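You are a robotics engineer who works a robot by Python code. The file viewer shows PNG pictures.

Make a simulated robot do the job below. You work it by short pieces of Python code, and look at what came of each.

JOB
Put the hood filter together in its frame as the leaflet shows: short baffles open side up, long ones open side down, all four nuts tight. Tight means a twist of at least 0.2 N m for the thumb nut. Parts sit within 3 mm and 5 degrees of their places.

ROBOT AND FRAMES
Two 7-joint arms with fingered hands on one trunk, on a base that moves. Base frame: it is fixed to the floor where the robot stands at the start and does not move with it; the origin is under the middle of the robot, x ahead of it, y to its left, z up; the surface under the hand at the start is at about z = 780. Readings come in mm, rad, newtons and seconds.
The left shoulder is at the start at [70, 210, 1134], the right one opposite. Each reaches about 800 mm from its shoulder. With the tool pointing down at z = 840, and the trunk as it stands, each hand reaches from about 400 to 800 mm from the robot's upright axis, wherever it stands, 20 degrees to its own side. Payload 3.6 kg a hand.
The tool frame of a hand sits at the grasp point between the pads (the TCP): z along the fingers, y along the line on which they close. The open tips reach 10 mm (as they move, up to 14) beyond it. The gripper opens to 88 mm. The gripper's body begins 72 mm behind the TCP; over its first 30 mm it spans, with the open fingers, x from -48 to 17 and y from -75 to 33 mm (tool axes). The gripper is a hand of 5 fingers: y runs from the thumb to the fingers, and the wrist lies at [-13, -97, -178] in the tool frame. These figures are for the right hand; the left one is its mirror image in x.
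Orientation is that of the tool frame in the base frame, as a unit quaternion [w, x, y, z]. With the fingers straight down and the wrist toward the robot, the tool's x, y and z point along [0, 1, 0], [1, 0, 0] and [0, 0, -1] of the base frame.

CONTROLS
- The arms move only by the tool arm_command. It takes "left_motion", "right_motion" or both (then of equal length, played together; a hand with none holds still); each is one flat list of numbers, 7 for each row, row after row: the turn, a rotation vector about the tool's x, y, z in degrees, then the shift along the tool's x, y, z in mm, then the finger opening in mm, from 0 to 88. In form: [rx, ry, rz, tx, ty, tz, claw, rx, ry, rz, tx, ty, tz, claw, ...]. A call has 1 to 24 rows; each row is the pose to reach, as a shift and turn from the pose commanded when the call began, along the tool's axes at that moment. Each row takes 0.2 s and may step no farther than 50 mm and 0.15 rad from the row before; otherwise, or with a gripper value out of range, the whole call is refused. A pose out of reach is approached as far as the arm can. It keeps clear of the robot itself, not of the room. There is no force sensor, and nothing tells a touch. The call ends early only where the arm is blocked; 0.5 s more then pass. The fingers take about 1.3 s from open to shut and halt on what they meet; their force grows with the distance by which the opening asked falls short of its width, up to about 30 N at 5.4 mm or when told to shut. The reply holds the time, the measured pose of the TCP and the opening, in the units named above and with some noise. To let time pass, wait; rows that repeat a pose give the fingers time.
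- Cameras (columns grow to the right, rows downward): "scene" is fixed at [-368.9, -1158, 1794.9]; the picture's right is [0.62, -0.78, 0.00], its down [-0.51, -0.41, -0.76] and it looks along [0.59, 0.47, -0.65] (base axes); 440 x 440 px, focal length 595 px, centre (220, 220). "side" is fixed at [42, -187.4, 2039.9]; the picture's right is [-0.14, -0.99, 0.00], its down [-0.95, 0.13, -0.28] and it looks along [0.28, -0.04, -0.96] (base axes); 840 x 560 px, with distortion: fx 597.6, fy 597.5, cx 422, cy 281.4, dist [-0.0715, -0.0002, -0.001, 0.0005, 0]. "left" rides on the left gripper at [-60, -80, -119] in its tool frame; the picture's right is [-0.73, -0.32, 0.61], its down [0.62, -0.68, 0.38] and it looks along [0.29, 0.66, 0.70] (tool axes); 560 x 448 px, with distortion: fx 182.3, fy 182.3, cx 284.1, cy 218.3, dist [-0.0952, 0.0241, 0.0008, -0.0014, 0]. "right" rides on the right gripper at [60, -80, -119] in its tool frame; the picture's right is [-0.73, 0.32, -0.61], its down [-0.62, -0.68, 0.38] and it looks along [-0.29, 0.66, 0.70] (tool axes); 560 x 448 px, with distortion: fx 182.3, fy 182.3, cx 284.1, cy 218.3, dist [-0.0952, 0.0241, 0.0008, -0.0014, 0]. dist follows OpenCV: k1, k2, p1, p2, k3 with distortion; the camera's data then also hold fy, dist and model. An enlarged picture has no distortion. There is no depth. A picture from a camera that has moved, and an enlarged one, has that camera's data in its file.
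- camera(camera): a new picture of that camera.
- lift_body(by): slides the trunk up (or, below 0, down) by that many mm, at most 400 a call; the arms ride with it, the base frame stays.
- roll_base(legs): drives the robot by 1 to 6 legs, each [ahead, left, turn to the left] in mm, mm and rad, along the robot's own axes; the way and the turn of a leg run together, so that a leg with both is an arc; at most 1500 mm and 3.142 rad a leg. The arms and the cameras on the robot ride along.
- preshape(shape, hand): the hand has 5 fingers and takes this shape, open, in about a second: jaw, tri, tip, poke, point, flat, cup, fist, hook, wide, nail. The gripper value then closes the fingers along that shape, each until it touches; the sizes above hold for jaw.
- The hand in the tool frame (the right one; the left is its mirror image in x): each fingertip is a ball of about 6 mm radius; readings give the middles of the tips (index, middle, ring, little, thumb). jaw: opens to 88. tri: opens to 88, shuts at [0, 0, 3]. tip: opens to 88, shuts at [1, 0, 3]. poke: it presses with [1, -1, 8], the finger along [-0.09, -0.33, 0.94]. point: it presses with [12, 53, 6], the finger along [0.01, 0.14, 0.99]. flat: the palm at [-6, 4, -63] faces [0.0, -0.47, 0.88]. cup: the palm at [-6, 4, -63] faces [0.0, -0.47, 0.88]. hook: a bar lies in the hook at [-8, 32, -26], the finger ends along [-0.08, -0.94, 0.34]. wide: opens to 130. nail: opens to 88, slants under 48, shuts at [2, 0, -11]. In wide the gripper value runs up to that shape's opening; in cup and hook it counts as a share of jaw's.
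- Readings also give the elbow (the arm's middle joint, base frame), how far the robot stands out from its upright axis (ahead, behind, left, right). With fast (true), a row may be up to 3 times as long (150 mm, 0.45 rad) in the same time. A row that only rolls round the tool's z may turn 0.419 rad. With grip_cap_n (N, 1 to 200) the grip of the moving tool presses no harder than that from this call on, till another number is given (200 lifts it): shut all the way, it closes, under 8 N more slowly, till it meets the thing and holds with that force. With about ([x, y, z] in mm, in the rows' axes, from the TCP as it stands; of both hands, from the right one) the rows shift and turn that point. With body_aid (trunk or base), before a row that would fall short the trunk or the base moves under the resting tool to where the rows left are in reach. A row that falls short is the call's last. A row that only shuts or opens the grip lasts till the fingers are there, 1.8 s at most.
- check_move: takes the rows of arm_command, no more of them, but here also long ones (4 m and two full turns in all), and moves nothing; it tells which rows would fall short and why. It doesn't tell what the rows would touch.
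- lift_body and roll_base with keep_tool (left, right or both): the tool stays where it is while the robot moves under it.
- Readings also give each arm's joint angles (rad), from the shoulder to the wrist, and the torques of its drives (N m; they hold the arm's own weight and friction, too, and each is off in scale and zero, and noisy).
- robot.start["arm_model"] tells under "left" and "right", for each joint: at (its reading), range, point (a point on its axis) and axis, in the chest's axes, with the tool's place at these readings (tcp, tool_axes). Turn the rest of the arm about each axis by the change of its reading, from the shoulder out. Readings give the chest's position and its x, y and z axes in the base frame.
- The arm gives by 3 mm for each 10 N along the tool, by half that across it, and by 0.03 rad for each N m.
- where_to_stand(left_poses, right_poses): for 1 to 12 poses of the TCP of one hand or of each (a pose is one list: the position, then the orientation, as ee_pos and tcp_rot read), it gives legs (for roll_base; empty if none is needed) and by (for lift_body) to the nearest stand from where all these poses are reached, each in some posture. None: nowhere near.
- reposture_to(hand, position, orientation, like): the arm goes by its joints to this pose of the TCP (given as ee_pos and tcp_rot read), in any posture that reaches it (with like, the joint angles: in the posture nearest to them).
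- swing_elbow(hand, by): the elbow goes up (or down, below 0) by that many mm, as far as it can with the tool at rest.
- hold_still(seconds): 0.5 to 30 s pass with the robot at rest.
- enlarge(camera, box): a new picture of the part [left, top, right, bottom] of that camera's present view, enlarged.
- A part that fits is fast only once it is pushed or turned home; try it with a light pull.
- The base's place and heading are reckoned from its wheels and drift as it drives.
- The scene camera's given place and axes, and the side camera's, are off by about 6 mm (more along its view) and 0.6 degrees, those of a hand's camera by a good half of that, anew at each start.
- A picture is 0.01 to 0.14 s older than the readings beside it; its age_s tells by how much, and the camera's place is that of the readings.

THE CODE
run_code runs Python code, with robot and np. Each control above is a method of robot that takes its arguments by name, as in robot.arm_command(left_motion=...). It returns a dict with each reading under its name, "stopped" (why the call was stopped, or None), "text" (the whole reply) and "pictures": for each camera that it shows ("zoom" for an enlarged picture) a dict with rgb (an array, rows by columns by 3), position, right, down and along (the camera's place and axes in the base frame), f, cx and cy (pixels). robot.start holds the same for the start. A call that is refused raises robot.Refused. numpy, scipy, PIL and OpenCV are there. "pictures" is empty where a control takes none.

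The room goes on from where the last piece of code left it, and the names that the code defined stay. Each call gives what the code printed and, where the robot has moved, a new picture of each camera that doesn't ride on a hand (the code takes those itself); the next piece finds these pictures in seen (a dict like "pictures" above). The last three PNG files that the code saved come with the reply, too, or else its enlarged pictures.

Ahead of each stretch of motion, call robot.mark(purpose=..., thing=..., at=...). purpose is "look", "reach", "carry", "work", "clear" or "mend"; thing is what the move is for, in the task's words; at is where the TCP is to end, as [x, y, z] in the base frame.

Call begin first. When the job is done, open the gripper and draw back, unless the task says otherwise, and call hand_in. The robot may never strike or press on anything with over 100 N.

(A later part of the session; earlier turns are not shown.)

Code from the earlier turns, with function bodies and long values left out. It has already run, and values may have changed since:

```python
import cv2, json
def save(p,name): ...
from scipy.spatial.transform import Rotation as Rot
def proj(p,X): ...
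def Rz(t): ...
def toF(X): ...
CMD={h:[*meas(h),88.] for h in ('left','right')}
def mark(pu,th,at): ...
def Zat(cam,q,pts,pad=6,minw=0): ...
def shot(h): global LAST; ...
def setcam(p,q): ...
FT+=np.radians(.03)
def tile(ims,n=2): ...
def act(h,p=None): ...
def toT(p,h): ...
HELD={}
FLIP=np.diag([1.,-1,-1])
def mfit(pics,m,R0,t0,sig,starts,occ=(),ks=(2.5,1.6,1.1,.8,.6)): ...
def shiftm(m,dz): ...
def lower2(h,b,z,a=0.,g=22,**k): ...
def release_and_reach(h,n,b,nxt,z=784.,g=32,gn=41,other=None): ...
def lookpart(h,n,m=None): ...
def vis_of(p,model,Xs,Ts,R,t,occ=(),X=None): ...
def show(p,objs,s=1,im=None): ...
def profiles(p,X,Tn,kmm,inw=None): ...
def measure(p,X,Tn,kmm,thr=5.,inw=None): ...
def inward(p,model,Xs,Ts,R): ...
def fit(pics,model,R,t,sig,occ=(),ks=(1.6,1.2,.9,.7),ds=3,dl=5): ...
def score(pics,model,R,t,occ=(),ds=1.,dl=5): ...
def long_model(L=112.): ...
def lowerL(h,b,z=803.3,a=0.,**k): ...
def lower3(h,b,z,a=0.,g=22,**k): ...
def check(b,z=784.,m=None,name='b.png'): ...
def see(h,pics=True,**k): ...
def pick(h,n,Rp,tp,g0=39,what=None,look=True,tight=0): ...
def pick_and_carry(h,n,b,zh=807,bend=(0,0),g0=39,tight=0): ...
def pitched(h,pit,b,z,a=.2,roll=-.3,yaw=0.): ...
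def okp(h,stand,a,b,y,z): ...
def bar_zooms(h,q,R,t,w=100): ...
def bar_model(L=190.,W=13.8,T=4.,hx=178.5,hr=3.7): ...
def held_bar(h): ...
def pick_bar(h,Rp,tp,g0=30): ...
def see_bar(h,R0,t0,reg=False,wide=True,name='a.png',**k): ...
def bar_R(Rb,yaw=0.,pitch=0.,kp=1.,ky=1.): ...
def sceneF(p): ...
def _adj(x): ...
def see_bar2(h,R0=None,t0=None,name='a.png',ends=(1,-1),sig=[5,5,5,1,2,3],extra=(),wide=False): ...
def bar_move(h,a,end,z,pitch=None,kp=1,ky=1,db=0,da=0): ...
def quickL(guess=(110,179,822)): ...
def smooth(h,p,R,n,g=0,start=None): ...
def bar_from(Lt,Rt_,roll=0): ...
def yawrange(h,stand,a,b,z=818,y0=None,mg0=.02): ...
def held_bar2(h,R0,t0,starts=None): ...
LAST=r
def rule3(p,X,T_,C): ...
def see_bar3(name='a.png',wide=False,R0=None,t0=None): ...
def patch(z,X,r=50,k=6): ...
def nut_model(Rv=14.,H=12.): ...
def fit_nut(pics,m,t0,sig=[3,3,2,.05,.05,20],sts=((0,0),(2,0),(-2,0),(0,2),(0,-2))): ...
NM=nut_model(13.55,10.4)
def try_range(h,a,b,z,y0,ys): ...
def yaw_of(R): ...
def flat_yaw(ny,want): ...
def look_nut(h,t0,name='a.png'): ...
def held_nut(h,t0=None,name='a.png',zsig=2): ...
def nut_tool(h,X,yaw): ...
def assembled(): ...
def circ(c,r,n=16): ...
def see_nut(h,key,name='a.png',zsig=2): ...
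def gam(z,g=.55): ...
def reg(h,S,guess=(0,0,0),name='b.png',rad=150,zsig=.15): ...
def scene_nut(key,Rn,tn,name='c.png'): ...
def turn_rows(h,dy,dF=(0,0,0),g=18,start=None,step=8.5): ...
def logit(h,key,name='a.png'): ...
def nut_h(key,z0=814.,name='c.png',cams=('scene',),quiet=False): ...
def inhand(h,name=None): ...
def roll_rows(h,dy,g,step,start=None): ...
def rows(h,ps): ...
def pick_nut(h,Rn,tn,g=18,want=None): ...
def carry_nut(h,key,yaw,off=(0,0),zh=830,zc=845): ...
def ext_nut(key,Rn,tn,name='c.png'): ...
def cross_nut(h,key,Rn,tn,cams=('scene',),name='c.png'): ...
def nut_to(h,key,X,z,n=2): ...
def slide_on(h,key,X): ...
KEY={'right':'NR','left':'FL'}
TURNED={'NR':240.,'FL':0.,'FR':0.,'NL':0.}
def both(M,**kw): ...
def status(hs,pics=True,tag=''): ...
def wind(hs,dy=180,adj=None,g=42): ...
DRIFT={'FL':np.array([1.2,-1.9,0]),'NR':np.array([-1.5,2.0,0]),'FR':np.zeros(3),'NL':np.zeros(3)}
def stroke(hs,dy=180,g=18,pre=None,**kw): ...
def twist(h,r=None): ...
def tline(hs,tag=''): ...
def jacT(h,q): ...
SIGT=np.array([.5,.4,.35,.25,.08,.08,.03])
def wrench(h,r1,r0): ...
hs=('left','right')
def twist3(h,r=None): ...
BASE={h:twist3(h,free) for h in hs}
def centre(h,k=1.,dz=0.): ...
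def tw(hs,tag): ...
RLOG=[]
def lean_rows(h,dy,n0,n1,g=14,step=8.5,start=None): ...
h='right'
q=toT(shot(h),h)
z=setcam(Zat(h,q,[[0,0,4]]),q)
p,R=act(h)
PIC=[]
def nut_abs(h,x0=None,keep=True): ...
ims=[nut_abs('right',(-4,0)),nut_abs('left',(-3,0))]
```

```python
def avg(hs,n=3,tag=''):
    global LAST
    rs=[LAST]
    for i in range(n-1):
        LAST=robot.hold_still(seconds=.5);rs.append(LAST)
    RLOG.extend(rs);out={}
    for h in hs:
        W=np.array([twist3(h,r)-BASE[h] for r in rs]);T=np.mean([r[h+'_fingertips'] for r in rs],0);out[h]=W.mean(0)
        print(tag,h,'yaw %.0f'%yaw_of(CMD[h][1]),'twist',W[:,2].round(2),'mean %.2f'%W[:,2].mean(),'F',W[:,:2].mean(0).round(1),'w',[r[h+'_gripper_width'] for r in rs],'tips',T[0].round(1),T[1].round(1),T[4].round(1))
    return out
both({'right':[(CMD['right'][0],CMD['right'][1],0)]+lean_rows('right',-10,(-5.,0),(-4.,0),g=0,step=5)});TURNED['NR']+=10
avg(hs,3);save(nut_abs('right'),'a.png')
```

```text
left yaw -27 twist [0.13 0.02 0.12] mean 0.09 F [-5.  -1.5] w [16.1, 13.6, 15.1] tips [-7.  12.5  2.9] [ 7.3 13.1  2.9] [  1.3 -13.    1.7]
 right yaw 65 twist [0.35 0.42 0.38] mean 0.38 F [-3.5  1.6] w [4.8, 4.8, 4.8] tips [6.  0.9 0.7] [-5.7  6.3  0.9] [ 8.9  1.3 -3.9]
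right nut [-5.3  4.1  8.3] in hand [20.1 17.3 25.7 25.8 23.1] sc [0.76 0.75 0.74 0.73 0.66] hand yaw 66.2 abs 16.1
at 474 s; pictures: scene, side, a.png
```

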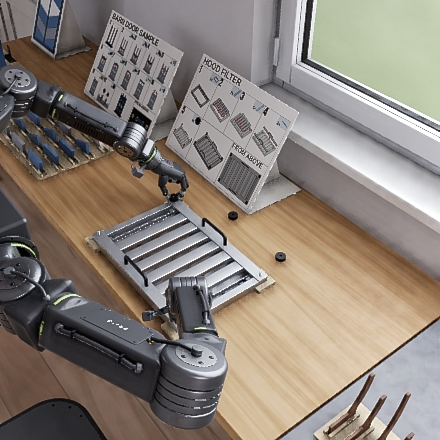

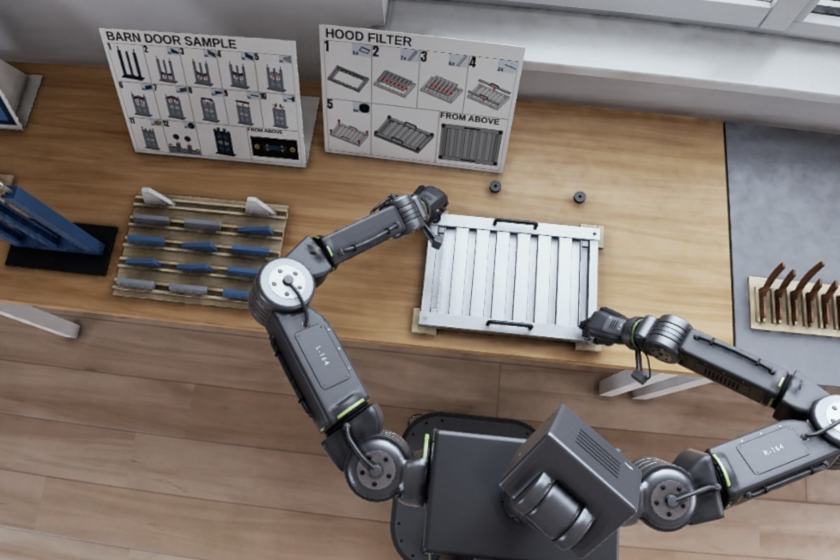

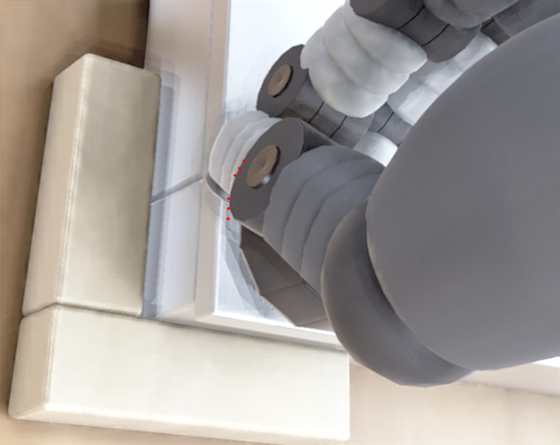

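```python
h='right';p,R=act(h);print('act-cmd in tool',(p-CMD[h][0])@R,np.degrees(Rot.from_matrix(CMD[h][1].T@R).as_rotvec()),toF(p))
nut_h('NR',811,name='b.png',cams=('scene','side'))
ld=RLOG[-3:]
mark('mend','thumb nut',CMD[h][0])
both({'right':[(CMD[h][0],CMD[h][1],42)]});avg(hs,3);fr=RLOG[-3:]
def mean_r(rs,h): return {h+'_joint angles':rs[0][h+'_joint angles'],h+'_joint torques':np.mean([r[h+'_joint torques'] for r in rs],0)}
print(wrench(h,mean_r(ld,h),mean_r(fr,h)))
p,R=act(h);print('act-cmd in tool',(p-CMD[h][0])@R,toF(p))
save(nut_abs('right',(-4,0)),'a.png')
```

```text
act-cmd in tool [1.119 1.54  2.862] [ 0.338 -0.763 -1.014] [-118.186 -180.607  814.989]
NR height [-114.3   -178.5    812.842] yaw 3.6 [0.164 0.162 0.154 0.154] [812.842 812.813 812.775 812.48 ] 11 0.09
 left yaw -27 twist [-0.04  0.03  0.01] mean 0.00 F [-0.4  0.4] w [15.2, 15.1, 15.1] tips [-7.6 12.4  2.6] [ 7.1 13.1  3. ] [  1.2 -13.3   1.9]
 right yaw 65 twist [-0.04 -0.04 -0.04] mean -0.04 F [1.1 0. ] w [43.1, 42.1, 42.1] tips [ 7.  26.8  3.8] [-6.4 26.8  2.9] [  0.  -27.2   2.9]
(array([-7.627, -3.065, -7.491, -0.029,  0.055,  0.536]), array([0.45 , 0.922, 1.323, 0.059, 0.059, 0.055]), array([-0.242, -0.319,  0.245,  0.63 , -0.27 , -0.058,  0.031]))
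act-cmd in tool [-1.686  1.517  1.288] [-115.64  -181.775  816.588]
right nut [-2.6  2.   8.3] in hand [16.6 20.1 20.1 20.1 20.2] sc [0.78 0.77 0.77 0.77 0.77] hand yaw 65.3 abs 18.6
at 477 s; pictures: scene, side, b.png, a.png
```

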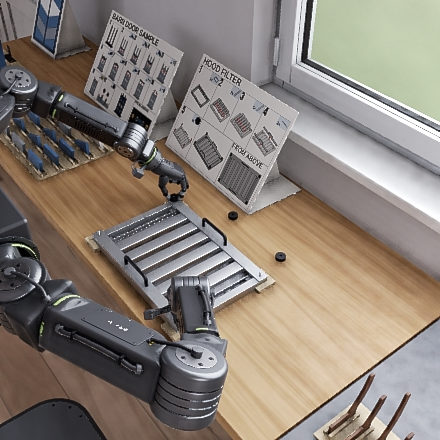

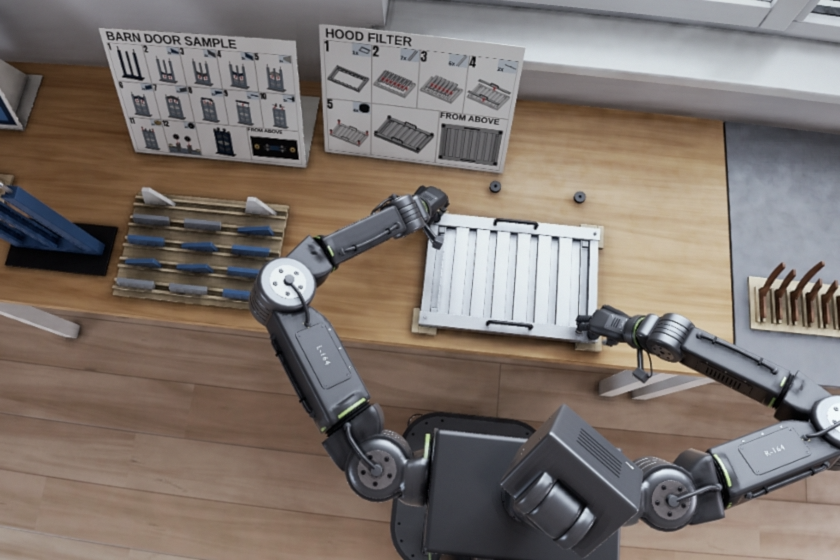

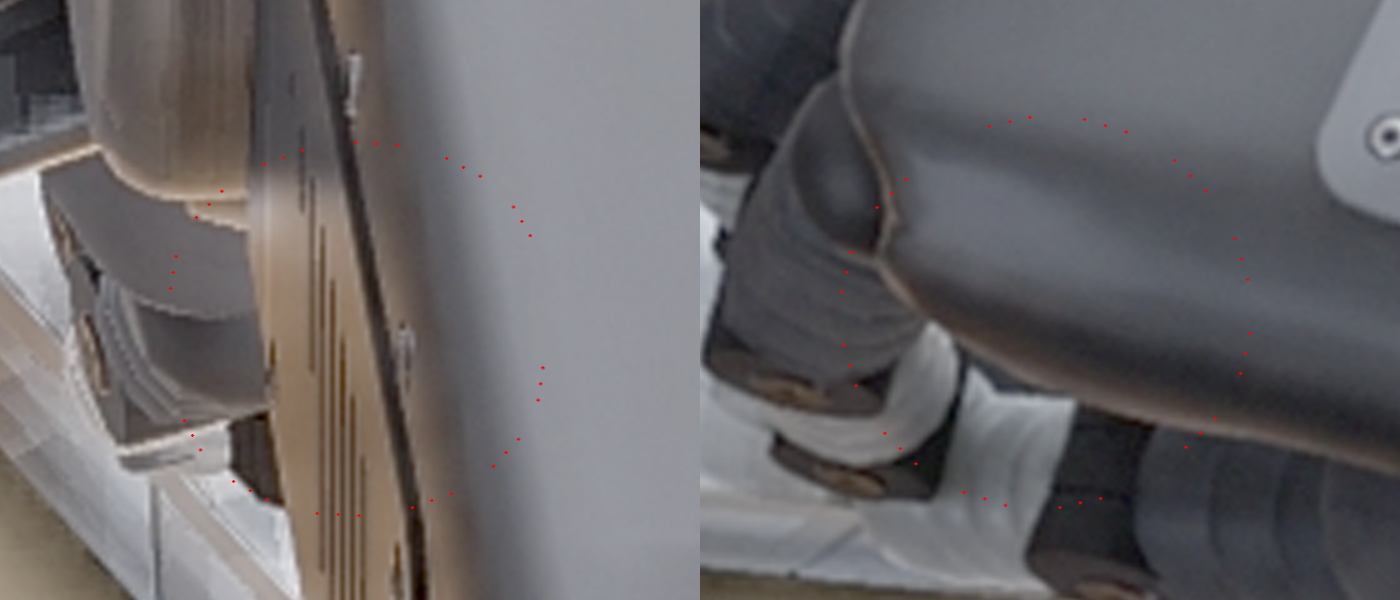

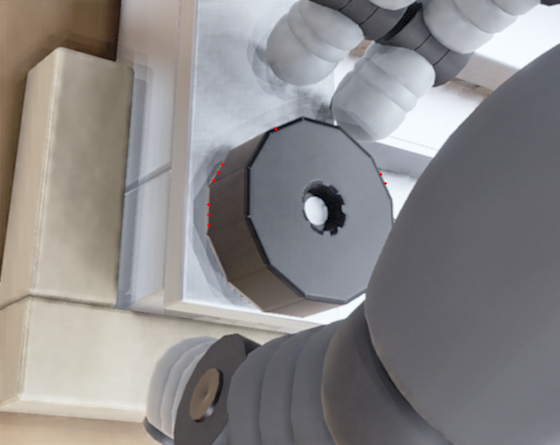

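```python
h='right'
J=jacT(h,ld[0][h+'_joint angles']);d=mean_r(ld,h)[h+'_joint torques']-mean_r(fr,h)[h+'_joint torques'];print(d)
A=J/SIGT[:,None];W,*_=np.linalg.lstsq(A,d/SIGT,rcond=None);print(W,np.sqrt(np.diag(np.linalg.inv(A.T@A))),J@W-d)
print([(k[0],k[1]) for k in PIC])
def rectify(z,c,zt,n=400,half=20):
    g=(np.arange(n)+.5)/n*2*half-half;X,Y=np.meshgrid(g,g);P=np.stack([c[0]+X.ravel(),c[1]+Y.ravel(),np.full(X.size,zt)],1)
    uv=proj(z,P).astype(np.float32).reshape(n,n,2);return cv2.remap(z['rgb'],uv[...,0],uv[...,1],cv2.INTER_CUBIC)
z=PIC[2][2];im=gam(z)['rgb'].copy();T=np.mean([r[h+'_fingertips'] for r in ld],0)
for k in (0,1,4):
    u,v=proj(z,T[k][None])[0];cv2.circle(im,(int(u),int(v)),4,(255,0,0),-1)
z=PIC[3][2];im2=gam(z)['rgb'].copy();T=np.mean([r[h+'_fingertips'] for r in fr],0)
for k in (0,1,4):
    u,v=proj(z,T[k][None])[0];cv2.circle(im2,(int(u),int(v)),4,(255,0,0),-1)
save(tile([im,im2],2),'a.png')
save(tile([rectify(gam(k[2]),k[4],k[4][2]-10.4) for k in PIC],4),'b.png')
```

```text
[ 4.117  2.517  2.94  -3.837 -0.403  0.49   0.217]
[-11.156  -5.155  -7.516  -0.536   1.115  -0.136] [1.082 1.693 1.327 0.283 0.272 0.181] [-0.286  0.037  0.159  0.    -0.    -0.003 -0.   ]
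[('right', 471.8), ('left', 471.8), ('right', 474.3), ('right', 477.0)]
at 477 s; pictures: a.png, b.png
```

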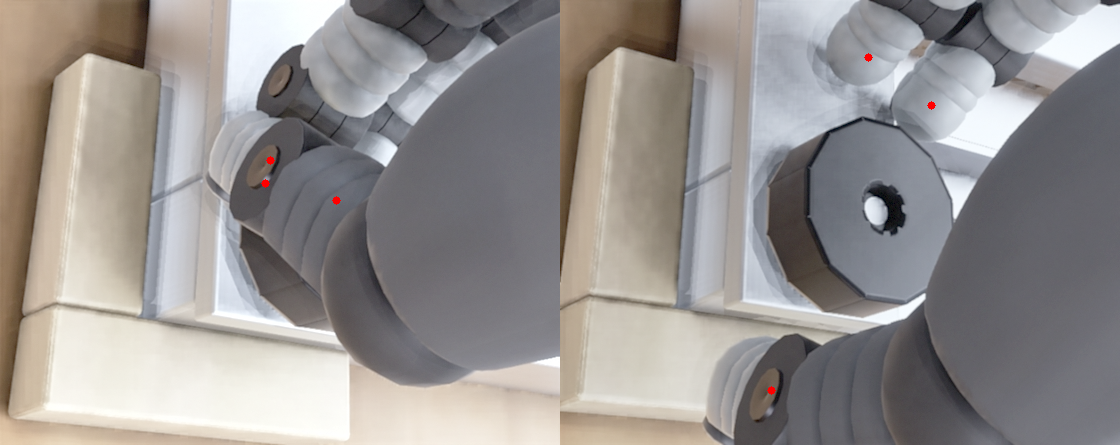

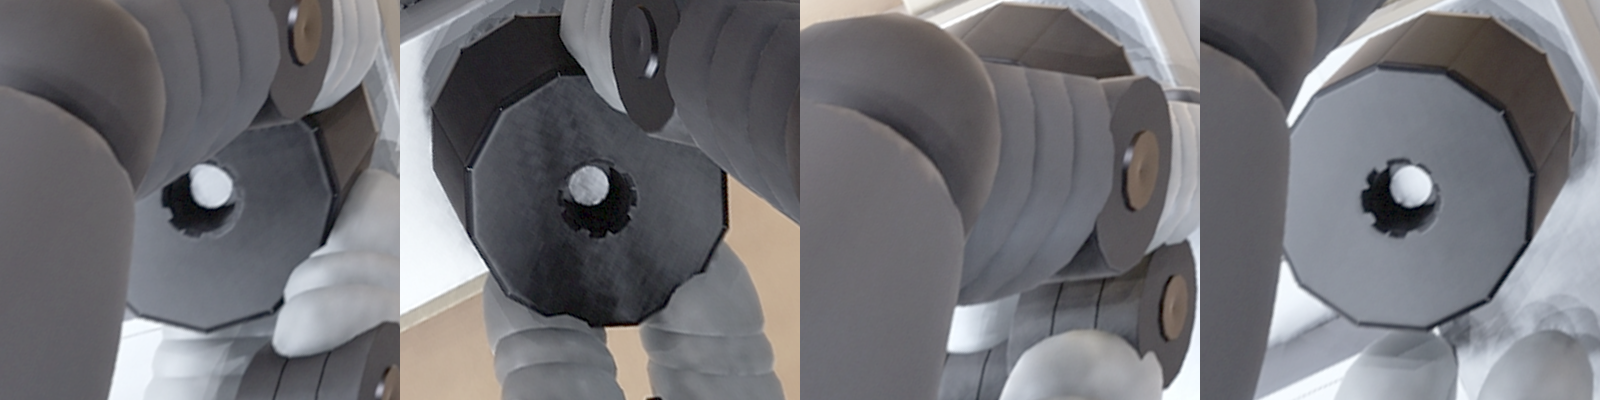

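```python
def top_yaw(z,t):
    im=rectify(gam(z),t,t[2]-10.4).astype(np.float32).mean(2);im=cv2.GaussianBlur(np.log(im+8),(0,0),1.5)
    gx=cv2.Sobel(im,cv2.CV_32F,1,0);gy=cv2.Sobel(im,cv2.CV_32F,0,1);g=(np.arange(400)+.5)/10-20;X,Y=np.meshgrid(g,g)
    th=np.arctan2(gy,gx);m=np.minimum(np.hypot(gx,gy),.6);r=np.hypot(X,Y);ph=np.arctan2(Y,X)
    ok=(r>11.8)&(r<14.5)&(np.abs(np.cos(th-ph))>np.cos(np.radians(22)))
    s=(m**2*ok*np.exp(12j*th)).sum();return (np.degrees(np.angle(s))/12-15)%30,abs(s)/(m**2*ok).sum()
for k in PIC:
    y,c=top_yaw(k[2],k[4]);print(k[0],k[1],'in hand %.1f'%y,'conf %.2f'%c,'abs %.1f'%((k[5]-y)%30))
def nabs(h,x0=None):
    im=nut_abs(h,x0);k=PIC[-1];y,c=top_yaw(k[2],k[4]);print('   top face: in hand %.1f'%y,'conf %.2f'%c,'ABS %.1f'%((k[5]-y)%30));return im
save(tile([nabs('right'),nabs('left')],2),'a.png')
```

```text
right 471.8 in hand 29.1 conf 0.47 abs 16.5
left 471.8 in hand 13.1 conf 0.41 abs 20.0
right 474.3 in hand 19.4 conf 0.15 abs 16.8
right 477.0 in hand 19.5 conf 0.58 abs 15.8
right nut [-2.6  2.2  8.3] in hand [16.4 16.2 16.4 19.2 19.7] sc [0.79 0.79 0.79 0.79 0.79] hand yaw 65.3 abs 18.9
   top face: in hand 19.5 conf 0.59 ABS 15.8
left nut [0.2 2.4 8.3] in hand [12.  16.7 16.8  7.9 25.9] sc [0.83 0.83 0.83 0.82 0.78] hand yaw -27.0 abs 21.0
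   top face: in hand 12.9 conf 0.44 ABS 20.1
at 477 s; pictures: a.png
```

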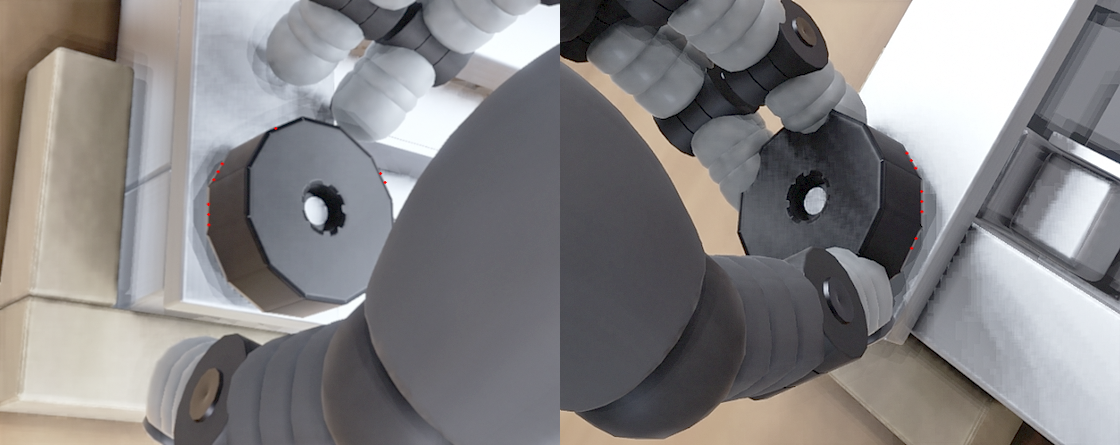

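```python
def series(hs,n=4):
    global LAST
    rs=[LAST]
    for i in range(n-1):
        LAST=robot.hold_still(seconds=.5);rs.append(LAST)
    RLOG.extend(rs)
    for h in hs:
        for r in rs:
            T=r[h+'_fingertips'];R=Rot.from_quat(np.roll(r[h+'_tcp_rot'],-1)).as_matrix()
            print(h,r['t'],(twist3(h,r)-BASE[h]).round(2),'w',r[h+'_gripper_width'],T[0],T[1],T[4],'dp',((np.array(r[h+'_ee_pos'])-CMD[h][0])@R).round(1),'dr',np.degrees(Rot.from_matrix(CMD[h][1].T@R).as_rotvec()).round(2))
BASE['right']=BASE['right']+np.array([.6,0,-.03])
mark('work','thumb nut',CMD['right'][0])
p0,R0,_=CMD['right'];p1=p0+R0@[-1.5,1.2,-.5]
M={'right':[(p1,R0,42),(p1,R0,14)]+roll_rows('right',-23,14,24,start=(p1,R0,14))}
M['left']=[tuple(CMD['left'])]*2+roll_rows('left',-23,14,24)
t0=LAST['t'];both(M);print(t0)
for h in hs: TURNED[KEY[h]]+=23
series(hs,4)
save(tile([nabs('right',(0,0)),nabs('left',(0,1))],2),'a.png')
```

```text
477.0
left 479.0 [-3.78  2.08  0.22] w 14.6 [-7.5, 14.3, 4.5] [8.2, 11.9, 2.8] [0.0, -14.8, 2.3] dp [-0.1  0.1  1.6] dr [-0.07 -0.3  -0.04]
left 479.6 [-2.01  1.25  0.06] w 14.9 [-8.8, 14.5, 3.3] [8.2, 11.9, 2.8] [1.5, -12.9, 1.5] dp [-0.1  0.7  2.1] dr [-0.21 -0.21 -0.04]
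left 480.2 [-2.68  0.29  0.1 ] w 13.5 [-8.2, 13.7, 4.2] [8.2, 11.9, 2.8] [1.0, -13.6, 2.7] dp [-0.1  1.   1.9] dr [-0.21 -0.21 -0.04]
left 480.8 [-3.06 -1.23  0.05] w 13.7 [-8.2, 13.7, 4.2] [7.4, 12.7, 3.1] [1.2, -15.0, 3.0] dp [0.1 1.1 1.6] dr [-0.1  -0.18 -0.04]
right 479.0 [-2.63  0.35  0.15] w 17.4 [7.7, 13.0, 2.3] [-7.2, 17.7, 3.8] [-4.2, -14.5, 2.7] dp [1.  0.7 1. ] dr [-0.11 -0.3  -0.26]
right 479.6 [-0.3   0.45  0.11] w 17.5 [7.7, 13.0, 2.3] [-7.1, 17.5, 2.5] [-3.2, -15.4, 2.5] dp [-0.4  0.6  0.9] dr [-0.11 -0.3  -0.26]
right 480.2 [-0.78  0.71  0.18] w 16.8 [7.7, 13.0, 2.3] [-7.6, 16.6, 2.4] [-3.1, -15.1, 2.1] dp [-0.7  0.7  0.8] dr [-0.11 -0.3  -0.42]
right 480.8 [-1.22  0.82  0.19] w 17.1 [7.7, 13.0, 2.3] [-8.9, 16.1, 2.7] [-1.3, -15.3, 1.4] dp [-0.7  0.7  0.7] dr [-0.05 -0.2  -0.67]
right nut [-1.4  1.8  8.3] in hand [25.2 25.4 26.3 29.7 24.1] sc [0.78 0.78 0.77 0.77 0.77] hand yaw 42.7 abs 17.6
   top face: in hand 27.4 conf 0.47 ABS 15.3
left nut [0.5 2.3 8.3] in hand [19.  23.  17.8 18.1 20.7] sc [0.79 0.78 0.78 0.78 0.77] hand yaw -49.8 abs 21.3
   top face: in hand 19.6 conf 0.39 ABS 20.6
at 481 s; pictures: scene, side, a.png
```

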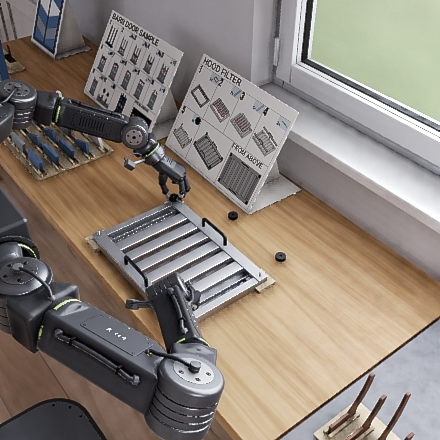

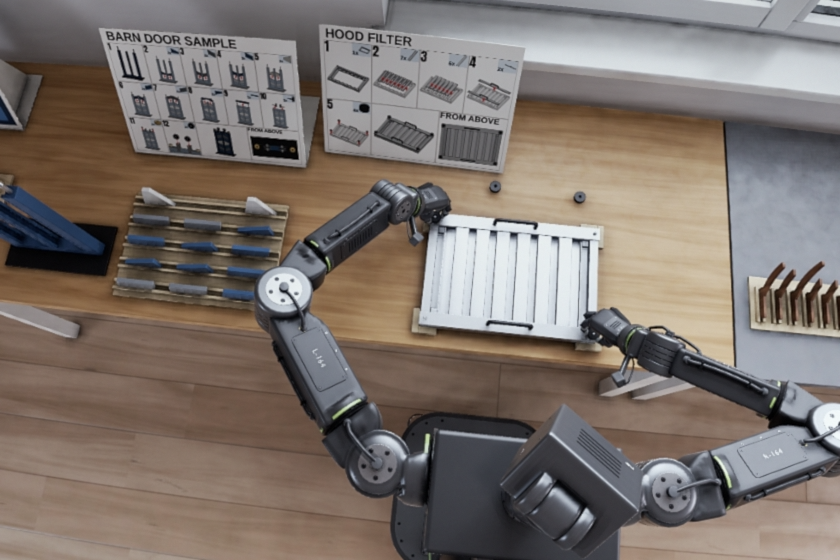

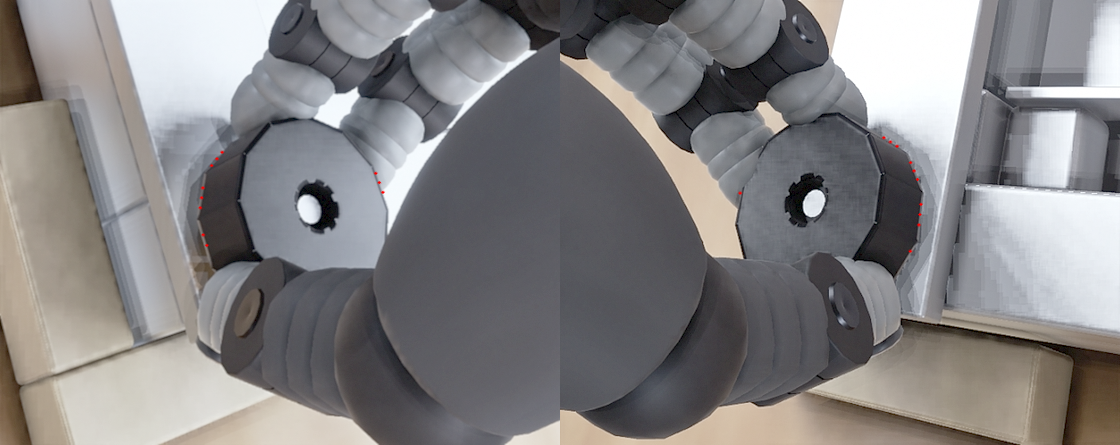

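```python
print(LAST["right joints allow a turn about the tool's z of"],LAST["left joints allow a turn about the tool's z of"])
M={'right':roll_rows('right',-17,14,24),'left':roll_rows('left',-23,14,24)}
both(M);TURNED['NR']+=17;TURNED['FL']+=23
series(hs,3)
save(tile([nabs('right'),nabs('left')],2),'a.png')
```

```text
Traceback (most recent call last):
  File "code196", line 1, in <module>
    print(LAST["right joints allow a turn about the tool's z of"],LAST["left joints allow a turn about the tool's z of"])
          ~~~~^^^^^^^^^^^^^^^^^^^^^^^^^^^^^^^^^^^^^^^^^^^^^^^^^^^
KeyError: "right joints allow a turn about the tool's z of"
at 481 s; pictures: none, as the robot has not moved
```

```python
M={'right':roll_rows('right',-17,14,24),'left':roll_rows('left',-23,14,24)}
both(M);TURNED['NR']+=17;TURNED['FL']+=23
series(hs,3)
save(tile([nabs('right'),nabs('left')],2),'a.png')
```

```text
left 482.1 [-5.74 -0.57  0.14] w 14.4 [-7.3, 15.6, 3.8] [8.1, 11.4, 2.0] [2.3, -12.0, 2.2] dp [ 2.7 -1.2  2.2] dr [-0.85 -0.31  0.13]
left 482.6 [-7.15 -0.89  0.14] w 11.4 [-7.3, 15.6, 3.8] [7.6, 11.2, 2.6] [0.7, -12.6, 3.1] dp [ 2.7 -1.3  1.6] dr [-0.85 -0.31  0.13]
left 483.1 [-5.79 -0.52  0.16] w 15.1 [-7.2, 14.9, 3.5] [8.0, 11.3, 2.3] [-0.3, -13.2, 1.1] dp [ 2.4 -1.3  1.7] dr [-0.85 -0.31  0.13]
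right 482.1 [-4.99 -6.46  0.1 ] w 13.2 [6.9, 8.0, 0.6] [-8.3, 11.4, 1.5] [12.1, 6.9, -6.3] dp [ 1.6  4.9 -1.2] dr [-0.22  0.02 -0.05]
right 482.6 [-7.14 -6.89  0.07] w 12.8 [7.3, 11.6, 1.4] [-7.5, 13.1, 2.8] [12.1, 5.7, -5.3] dp [ 2.5  4.5 -0.7] dr [-0.46 -0.09  0.2 ]
right 483.1 [-7.35 -8.3   0.04] w 12.2 [8.3, 12.3, 2.7] [-7.0, 12.6, 4.1] [12.7, 4.1, -4.1] dp [ 3.1  4.5 -3.1] dr [-0.46 -0.09  0.2 ]
right nut [-2.1  4.5  8.3] in hand [ 6.5  8.5  8.4 28.3 28.6] sc [0.5  0.5  0.48 0.48 0.48] hand yaw 25.0 abs 18.5
   top face: in hand 19.6 conf 0.31 ABS 5.4
left nut [-1.1  4.   8.3] in hand [ 1.   1.3 29.1 28.9 28.8] sc [0.85 0.85 0.85 0.85 0.85] hand yaw -73.0 abs 16.0
   top face: in hand 26.7 conf 0.43 ABS 20.3
at 483 s; pictures: scene, side, a.png
```

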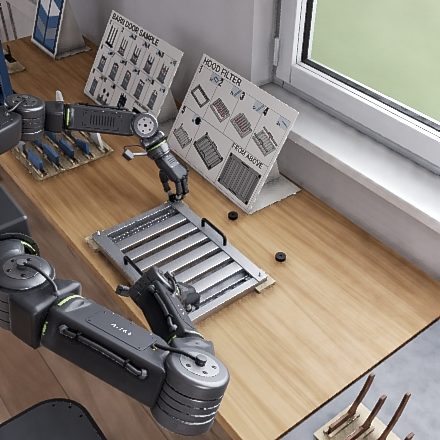

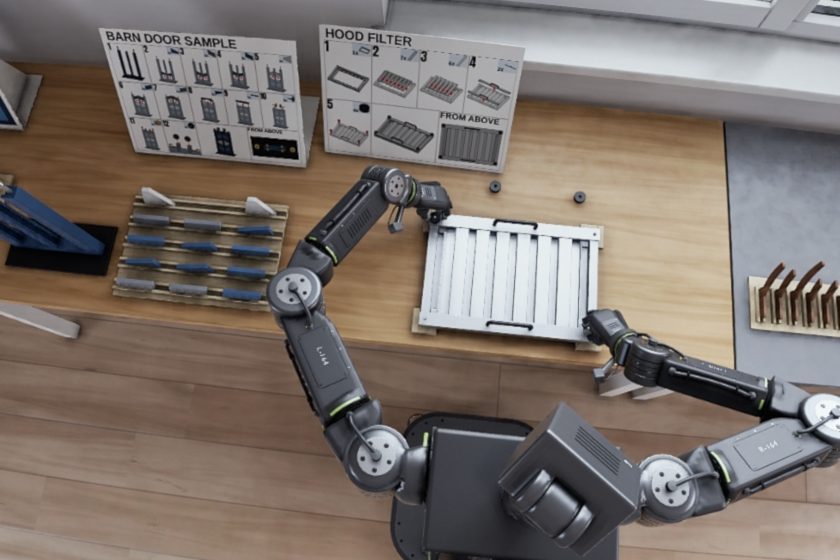

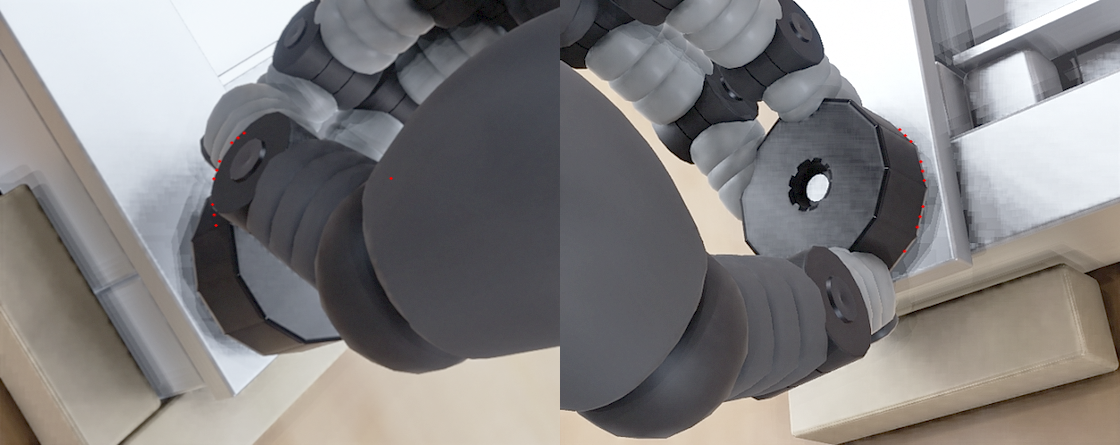

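```python
both({h:[(CMD[h][0],CMD[h][1],42)] for h in hs})
series(hs,2)
save(tile([nabs('right',(0,0)),nabs('left',(0,1))],2),'a.png')
save(tile([rectify(gam(k[2]),k[4],k[4][2]-10.4) for k in PIC[-6:]],3),'b.png')
```

```text
left 484.8 [-0.61  0.29  0.04] w 42.5 [-6.8, 26.7, 2.9] [8.0, 25.5, 3.1] [0.0, -27.6, 2.5] dp [0.2 1.1 1.7] dr [-0.51 -0.3   0.13]
left 485.4 [-0.55  0.16  0.01] w 42.6 [-6.8, 26.7, 2.9] [8.0, 25.5, 3.1] [0.0, -27.6, 2.5] dp [0.2 1.1 1.7] dr [-0.51 -0.3   0.13]
right 484.8 [ 0.05 -0.84  0.03] w 42.6 [7.5, 26.8, 2.6] [-6.8, 27.6, 3.1] [0.3, -28.3, 1.4] dp [-0.2  1.9  0.2] dr [-0.21 -0.15  0.12]
right 485.4 [-0.06 -0.79  0.02] w 42.6 [7.5, 26.8, 2.6] [-6.8, 27.6, 3.1] [0.3, -28.3, 1.4] dp [-0.2  1.9  0.2] dr [-0.21 -0.15  0.12]
right nut [0.2 1.2 8.3] in hand [19.8 14.5 10.1  9.7  9.8] sc [0.74 0.73 0.72 0.72 0.72] hand yaw 25.1 abs 5.3
   top face: in hand 8.9 conf 0.58 ABS 16.1
left nut [0.4 2.  8.3] in hand [23.2 25.6 28.3  0.8 28.5] sc [0.83 0.83 0.83 0.82 0.82] hand yaw -73.0 abs 23.8
   top face: in hand 27.0 conf 0.54 ABS 20.0
at 485 s; pictures: scene, side, a.png, b.png
```

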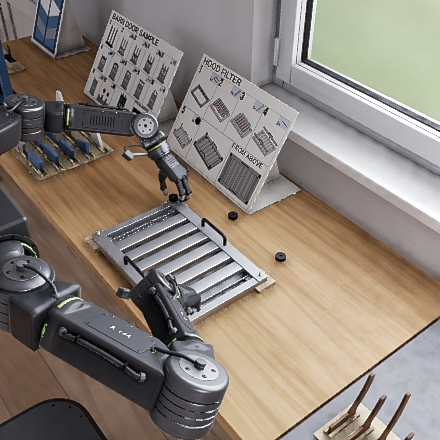

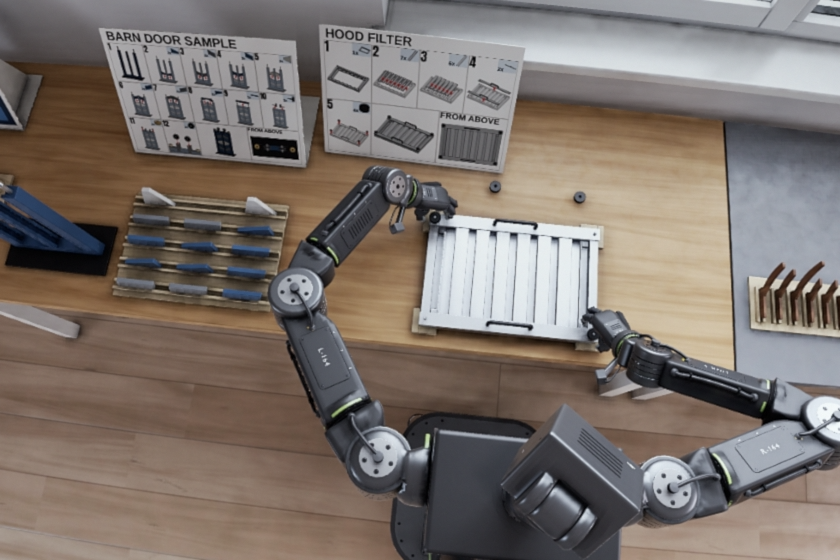

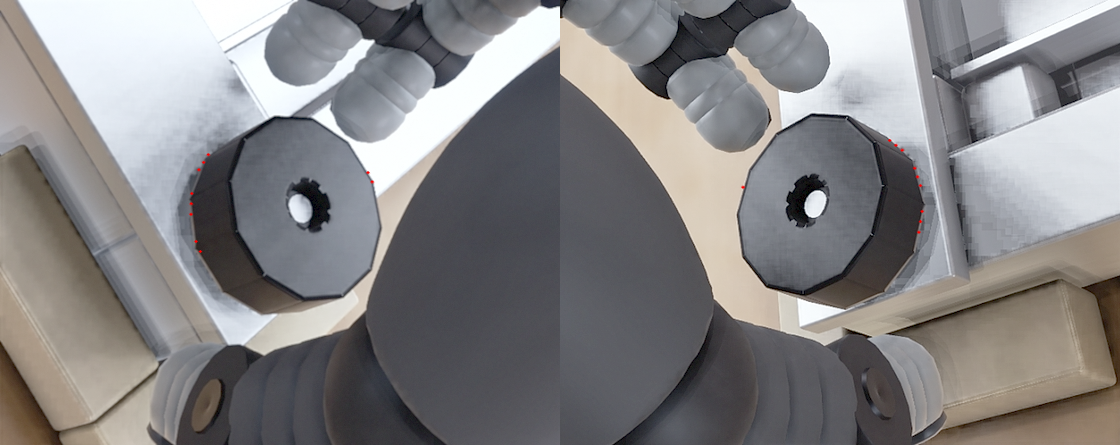

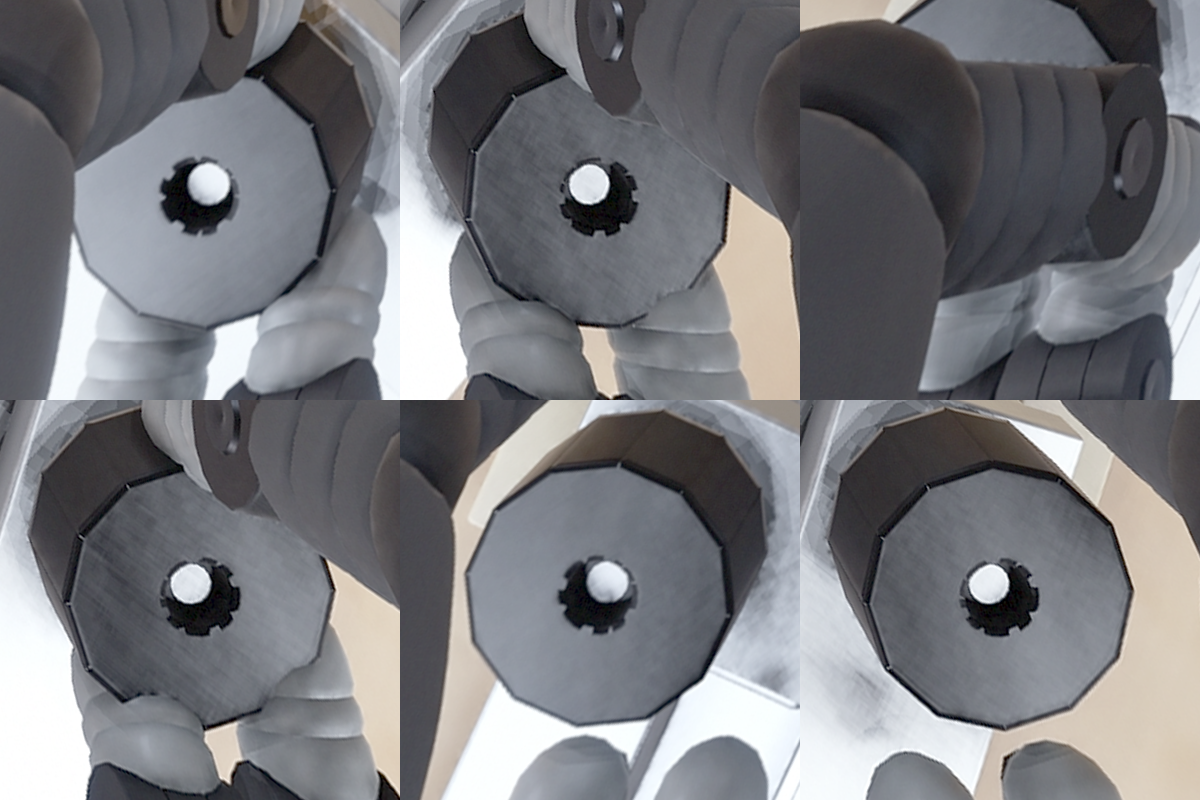

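```python
mark('work','thumb nut',CMD['right'][0])
M={'right':roll_rows('right',100,42,20),'left':roll_rows('left',70,42,14)}
both(M);series(hs,2)
save(tile([nabs('right',(0,0)),nabs('left',(0,1))],2),'a.png')
for h in hs:
    print(h,toF(act(h)[0]));BASE[h]=np.mean([twist3(h,r) for r in RLOG[-2:]],0)*.5+BASE[h]*.5
print(BASE)
```

```text
left 486.9 [ 0.45  0.24 -0.03] w 42.9 [-6.8, 26.7, 2.9] [7.8, 27.1, 3.0] [0.0, -27.6, 2.5] dp [-1.3  0.6  1.9] dr [ 0.13 -0.32  0.12]
left 487.4 [ 0.01 -0.43  0.03] w 42.9 [-6.8, 26.7, 2.9] [7.8, 27.1, 3.0] [0.0, -27.6, 2.5] dp [-1.3  0.4  1.6] dr [ 0.13 -0.32  0.29]
right 486.9 [-0.15 -0.08  0.03] w 42.4 [7.5, 26.8, 2.6] [-7.0, 26.6, 2.6] [0.3, -28.3, 1.4] dp [-1.9 -1.3 -0.3] dr [-0.25 -0.26 -0.28]
right 487.4 [-0.38 -0.17  0.06] w 42.4 [7.5, 26.8, 2.6] [-7.0, 26.6, 2.6] [0.3, -28.3, 1.4] dp [-2.  -1.  -0.8] dr [-0.05 -0.11 -0.39]
right nut [0.4 0.6 8.3] in hand [21.  21.  21.1 20.3 21.2] sc [0.81 0.81 0.81 0.81 0.81] hand yaw 125.4 abs 14.4
   top face: in hand 19.9 conf 0.58 ABS 15.5
left nut [1.7 0.6 8.3] in hand [10.5 10.5  6.7  6.7 10.1] sc [0.86 0.86 0.86 0.86 0.86] hand yaw -2.9 abs 16.6
   top face: in hand 7.8 conf 0.65 ABS 19.3
left [113.798 174.558 821.177]
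right [-113.678 -180.367  818.179]
{'left': array([0.394, 3.156, 0.078]), 'right': array([ 0.125,  1.859, -0.062])}
at 487 s; pictures: scene, side, a.png
```

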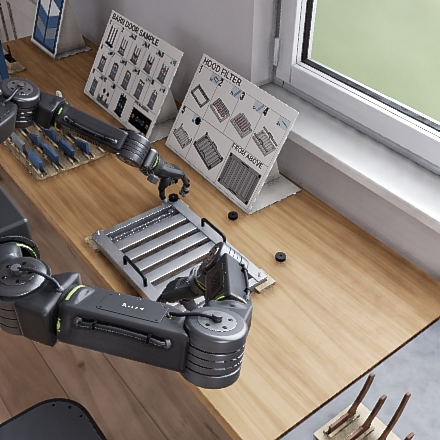

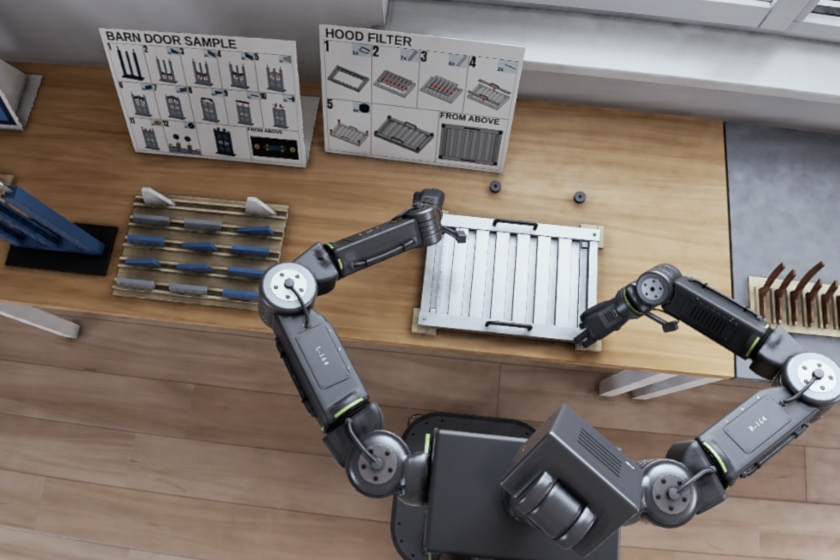

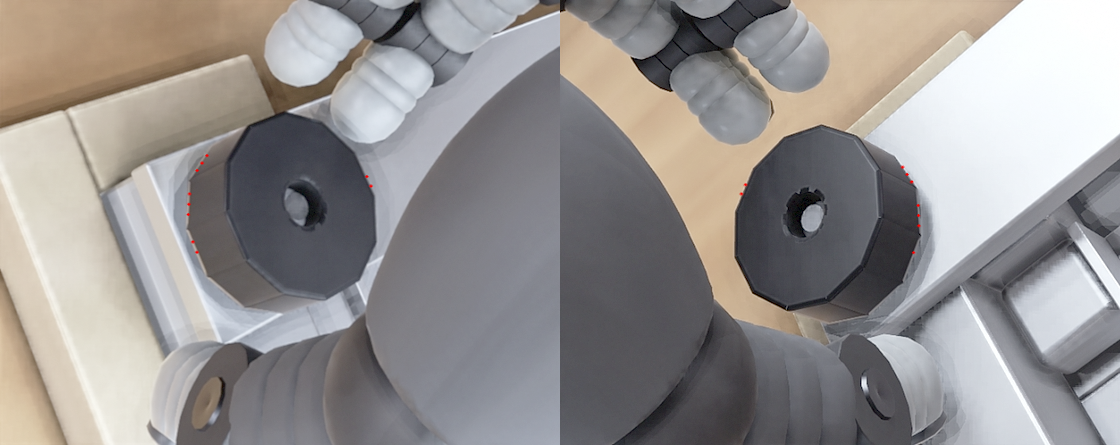

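```python
M={}
for h,d in (('right',[.9,.6,1.3]),('left',[2.2,0,1.3])):
    p0,R0,_=CMD[h];p1=p0+R0@d;M[h]=[(p1,R0,42),(p1,R0,14)]+roll_rows(h,-15,14,7.5,start=(p1,R0,14));TURNED[KEY[h]]+=15
both(M,grip_cap_n=12);series(hs,3)
save(tile([nabs('right',(0,0)),nabs('left',(0,1))],2),'a.png')
```

```text
left 489.6 [-0.1   0.85  0.09] w 21.9 [-6.7, 18.3, 3.0] [8.0, 13.4, 1.1] [-2.8, -15.4, 2.0] dp [-0.7 -0.   2.9] dr [ 0.08 -0.1   0.14]
left 490.1 [0.2  1.29 0.08] w 21.8 [-6.7, 18.3, 3.0] [8.0, 13.7, 1.8] [-2.8, -15.4, 2.0] dp [-0.5 -0.   2.9] dr [-0.02 -0.16 -0.11]
left 490.7 [-0.23  0.72  0.15] w 21.9 [-6.7, 18.3, 3.0] [8.0, 13.7, 1.8] [-2.6, -15.7, 2.0] dp [-0.5 -0.   2.9] dr [-0.02 -0.16 -0.11]
right 489.6 [-1.92  1.08  0.04] w 19.3 [8.0, 14.1, 2.3] [-7.0, 15.6, 3.4] [-2.1, -16.0, 1.5] dp [-0.2 -0.6 -2.1] dr [ 0.06 -0.02  0.09]
right 490.1 [-1.53  0.75  0.06] w 18.4 [8.0, 14.1, 2.3] [-7.0, 15.6, 3.4] [-0.6, -16.0, 1.6] dp [-0.4 -0.8 -2.1] dr [ 0.06 -0.02 -0.02]
right 490.7 [-1.38  0.72  0.08] w 18.4 [8.0, 14.1, 2.3] [-7.0, 15.6, 3.4] [-0.6, -16.0, 1.6] dp [-0.4 -0.7 -2.1] dr [ 0.06 -0.02 -0.02]
right nut [-1.3  1.6  8.3] in hand [23.5 29.8  5.   4.5  4.9] sc [0.8  0.78 0.77 0.77 0.77] hand yaw 110.3 abs 26.8
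   top face: in hand 6.0 conf 0.44 ABS 14.3
left nut [-1.   4.1  8.3] in hand [21.5 25.7 25.8 25.7 23.3] sc [0.83 0.83 0.83 0.83 0.83] hand yaw -17.6 abs 20.9
   top face: in hand 23.2 conf 0.48 ABS 19.2
at 491 s; pictures: scene, side, a.png
```

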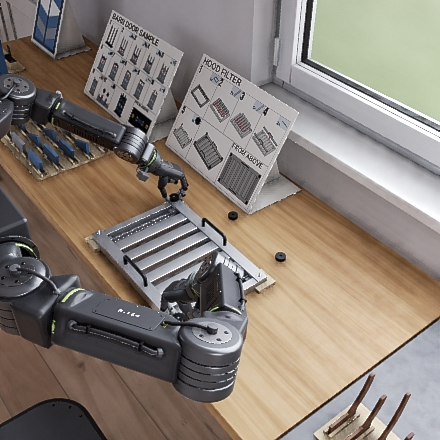

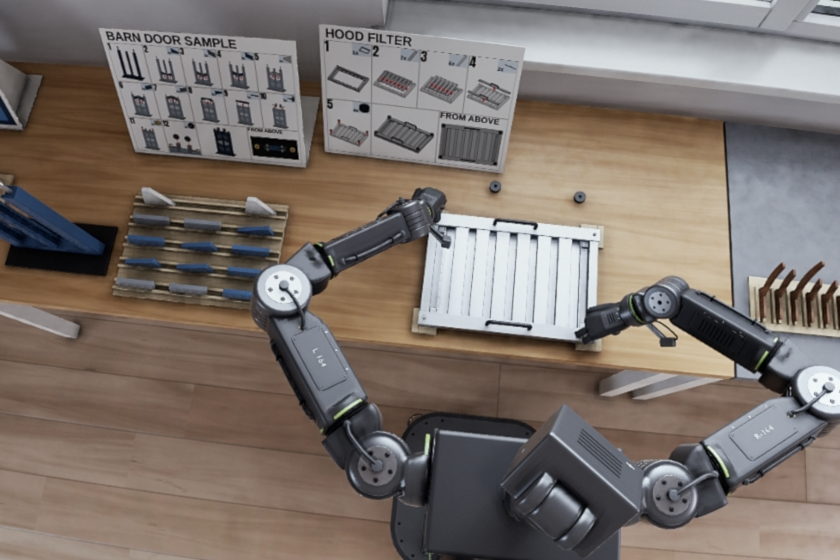

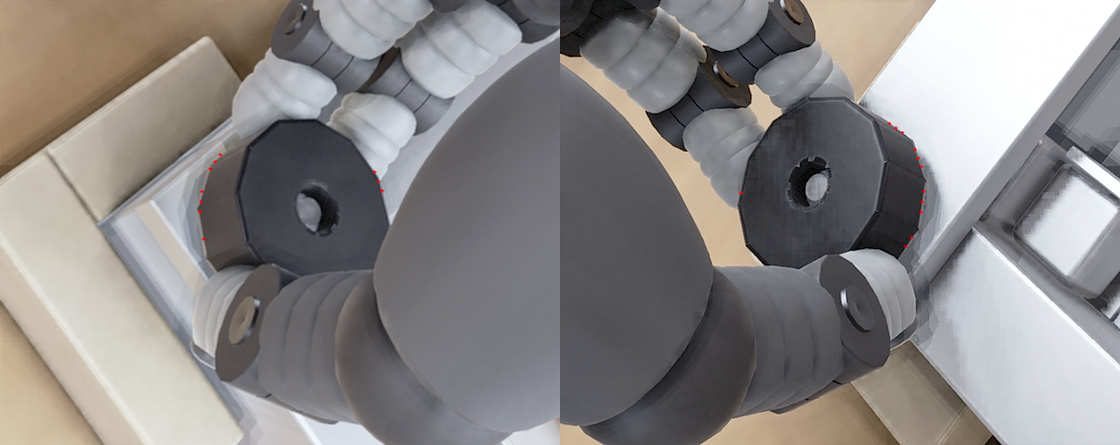

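```python
M={h:roll_rows(h,-14,14,7) for h in hs}
for h in hs: TURNED[KEY[h]]+=14
both(M);series(hs,3)
save(tile([nabs('right',(0,0)),nabs('left',(0,1))],2),'a.png')
```

```text
left 491.9 [-10.98  -1.33   0.32] w 19.3 [-6.7, 18.3, 3.0] [7.9, 11.0, 1.8] [1.2, -14.5, 2.6] dp [2.4 0.2 0.2] dr [-0.1  -0.07 -0.36]
left 492.4 [-9.59 -1.18  0.27] w 19.1 [-6.7, 18.3, 3.0] [7.9, 11.0, 1.8] [1.2, -14.5, 2.6] dp [2.  0.1 0.1] dr [-0.2  -0.11 -0.21]
left 492.9 [-9.45 -1.33  0.26] w 18.9 [-6.7, 18.3, 3.0] [7.9, 11.0, 1.8] [1.2, -14.5, 2.6] dp [2.1 0.2 0.1] dr [-0.2  -0.11 -0.21]
right 491.9 [-3.58  3.14  0.1 ] w 18.7 [7.7, 11.7, 3.7] [-7.0, 15.6, 3.4] [-2.1, -16.6, 2.3] dp [ 1.4 -0.4  0.7] dr [ 0.07  0.05 -0.72]
right 492.4 [-3.51  2.89  0.15] w 19.5 [7.3, 11.7, 2.3] [-7.0, 15.6, 3.4] [-0.8, -17.1, 1.7] dp [ 1.5 -0.6  0.8] dr [ 0.07  0.05 -0.72]
right 492.9 [-3.14  2.86  0.15] w 19.3 [7.3, 11.7, 2.3] [-7.0, 15.6, 3.4] [-0.8, -17.1, 1.7] dp [ 1.3 -0.6  0.7] dr [ 0.07  0.05 -0.72]
right nut [-2.5  0.7  8.3] in hand [18.3 24.1 16.2 20.9 21.1] sc [0.81 0.81 0.81 0.81 0.81] hand yaw 96.7 abs 18.4
   top face: in hand 21.8 conf 0.53 ABS 14.9
left nut [-3.7  3.3  8.3] in hand [13.1 12.3 13.8  8.9  8.7] sc [0.86 0.85 0.85 0.82 0.82] hand yaw -31.4 abs 15.5
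   top face: in hand 9.4 conf 0.44 ABS 19.2
at 493 s; pictures: scene, side, a.png
```

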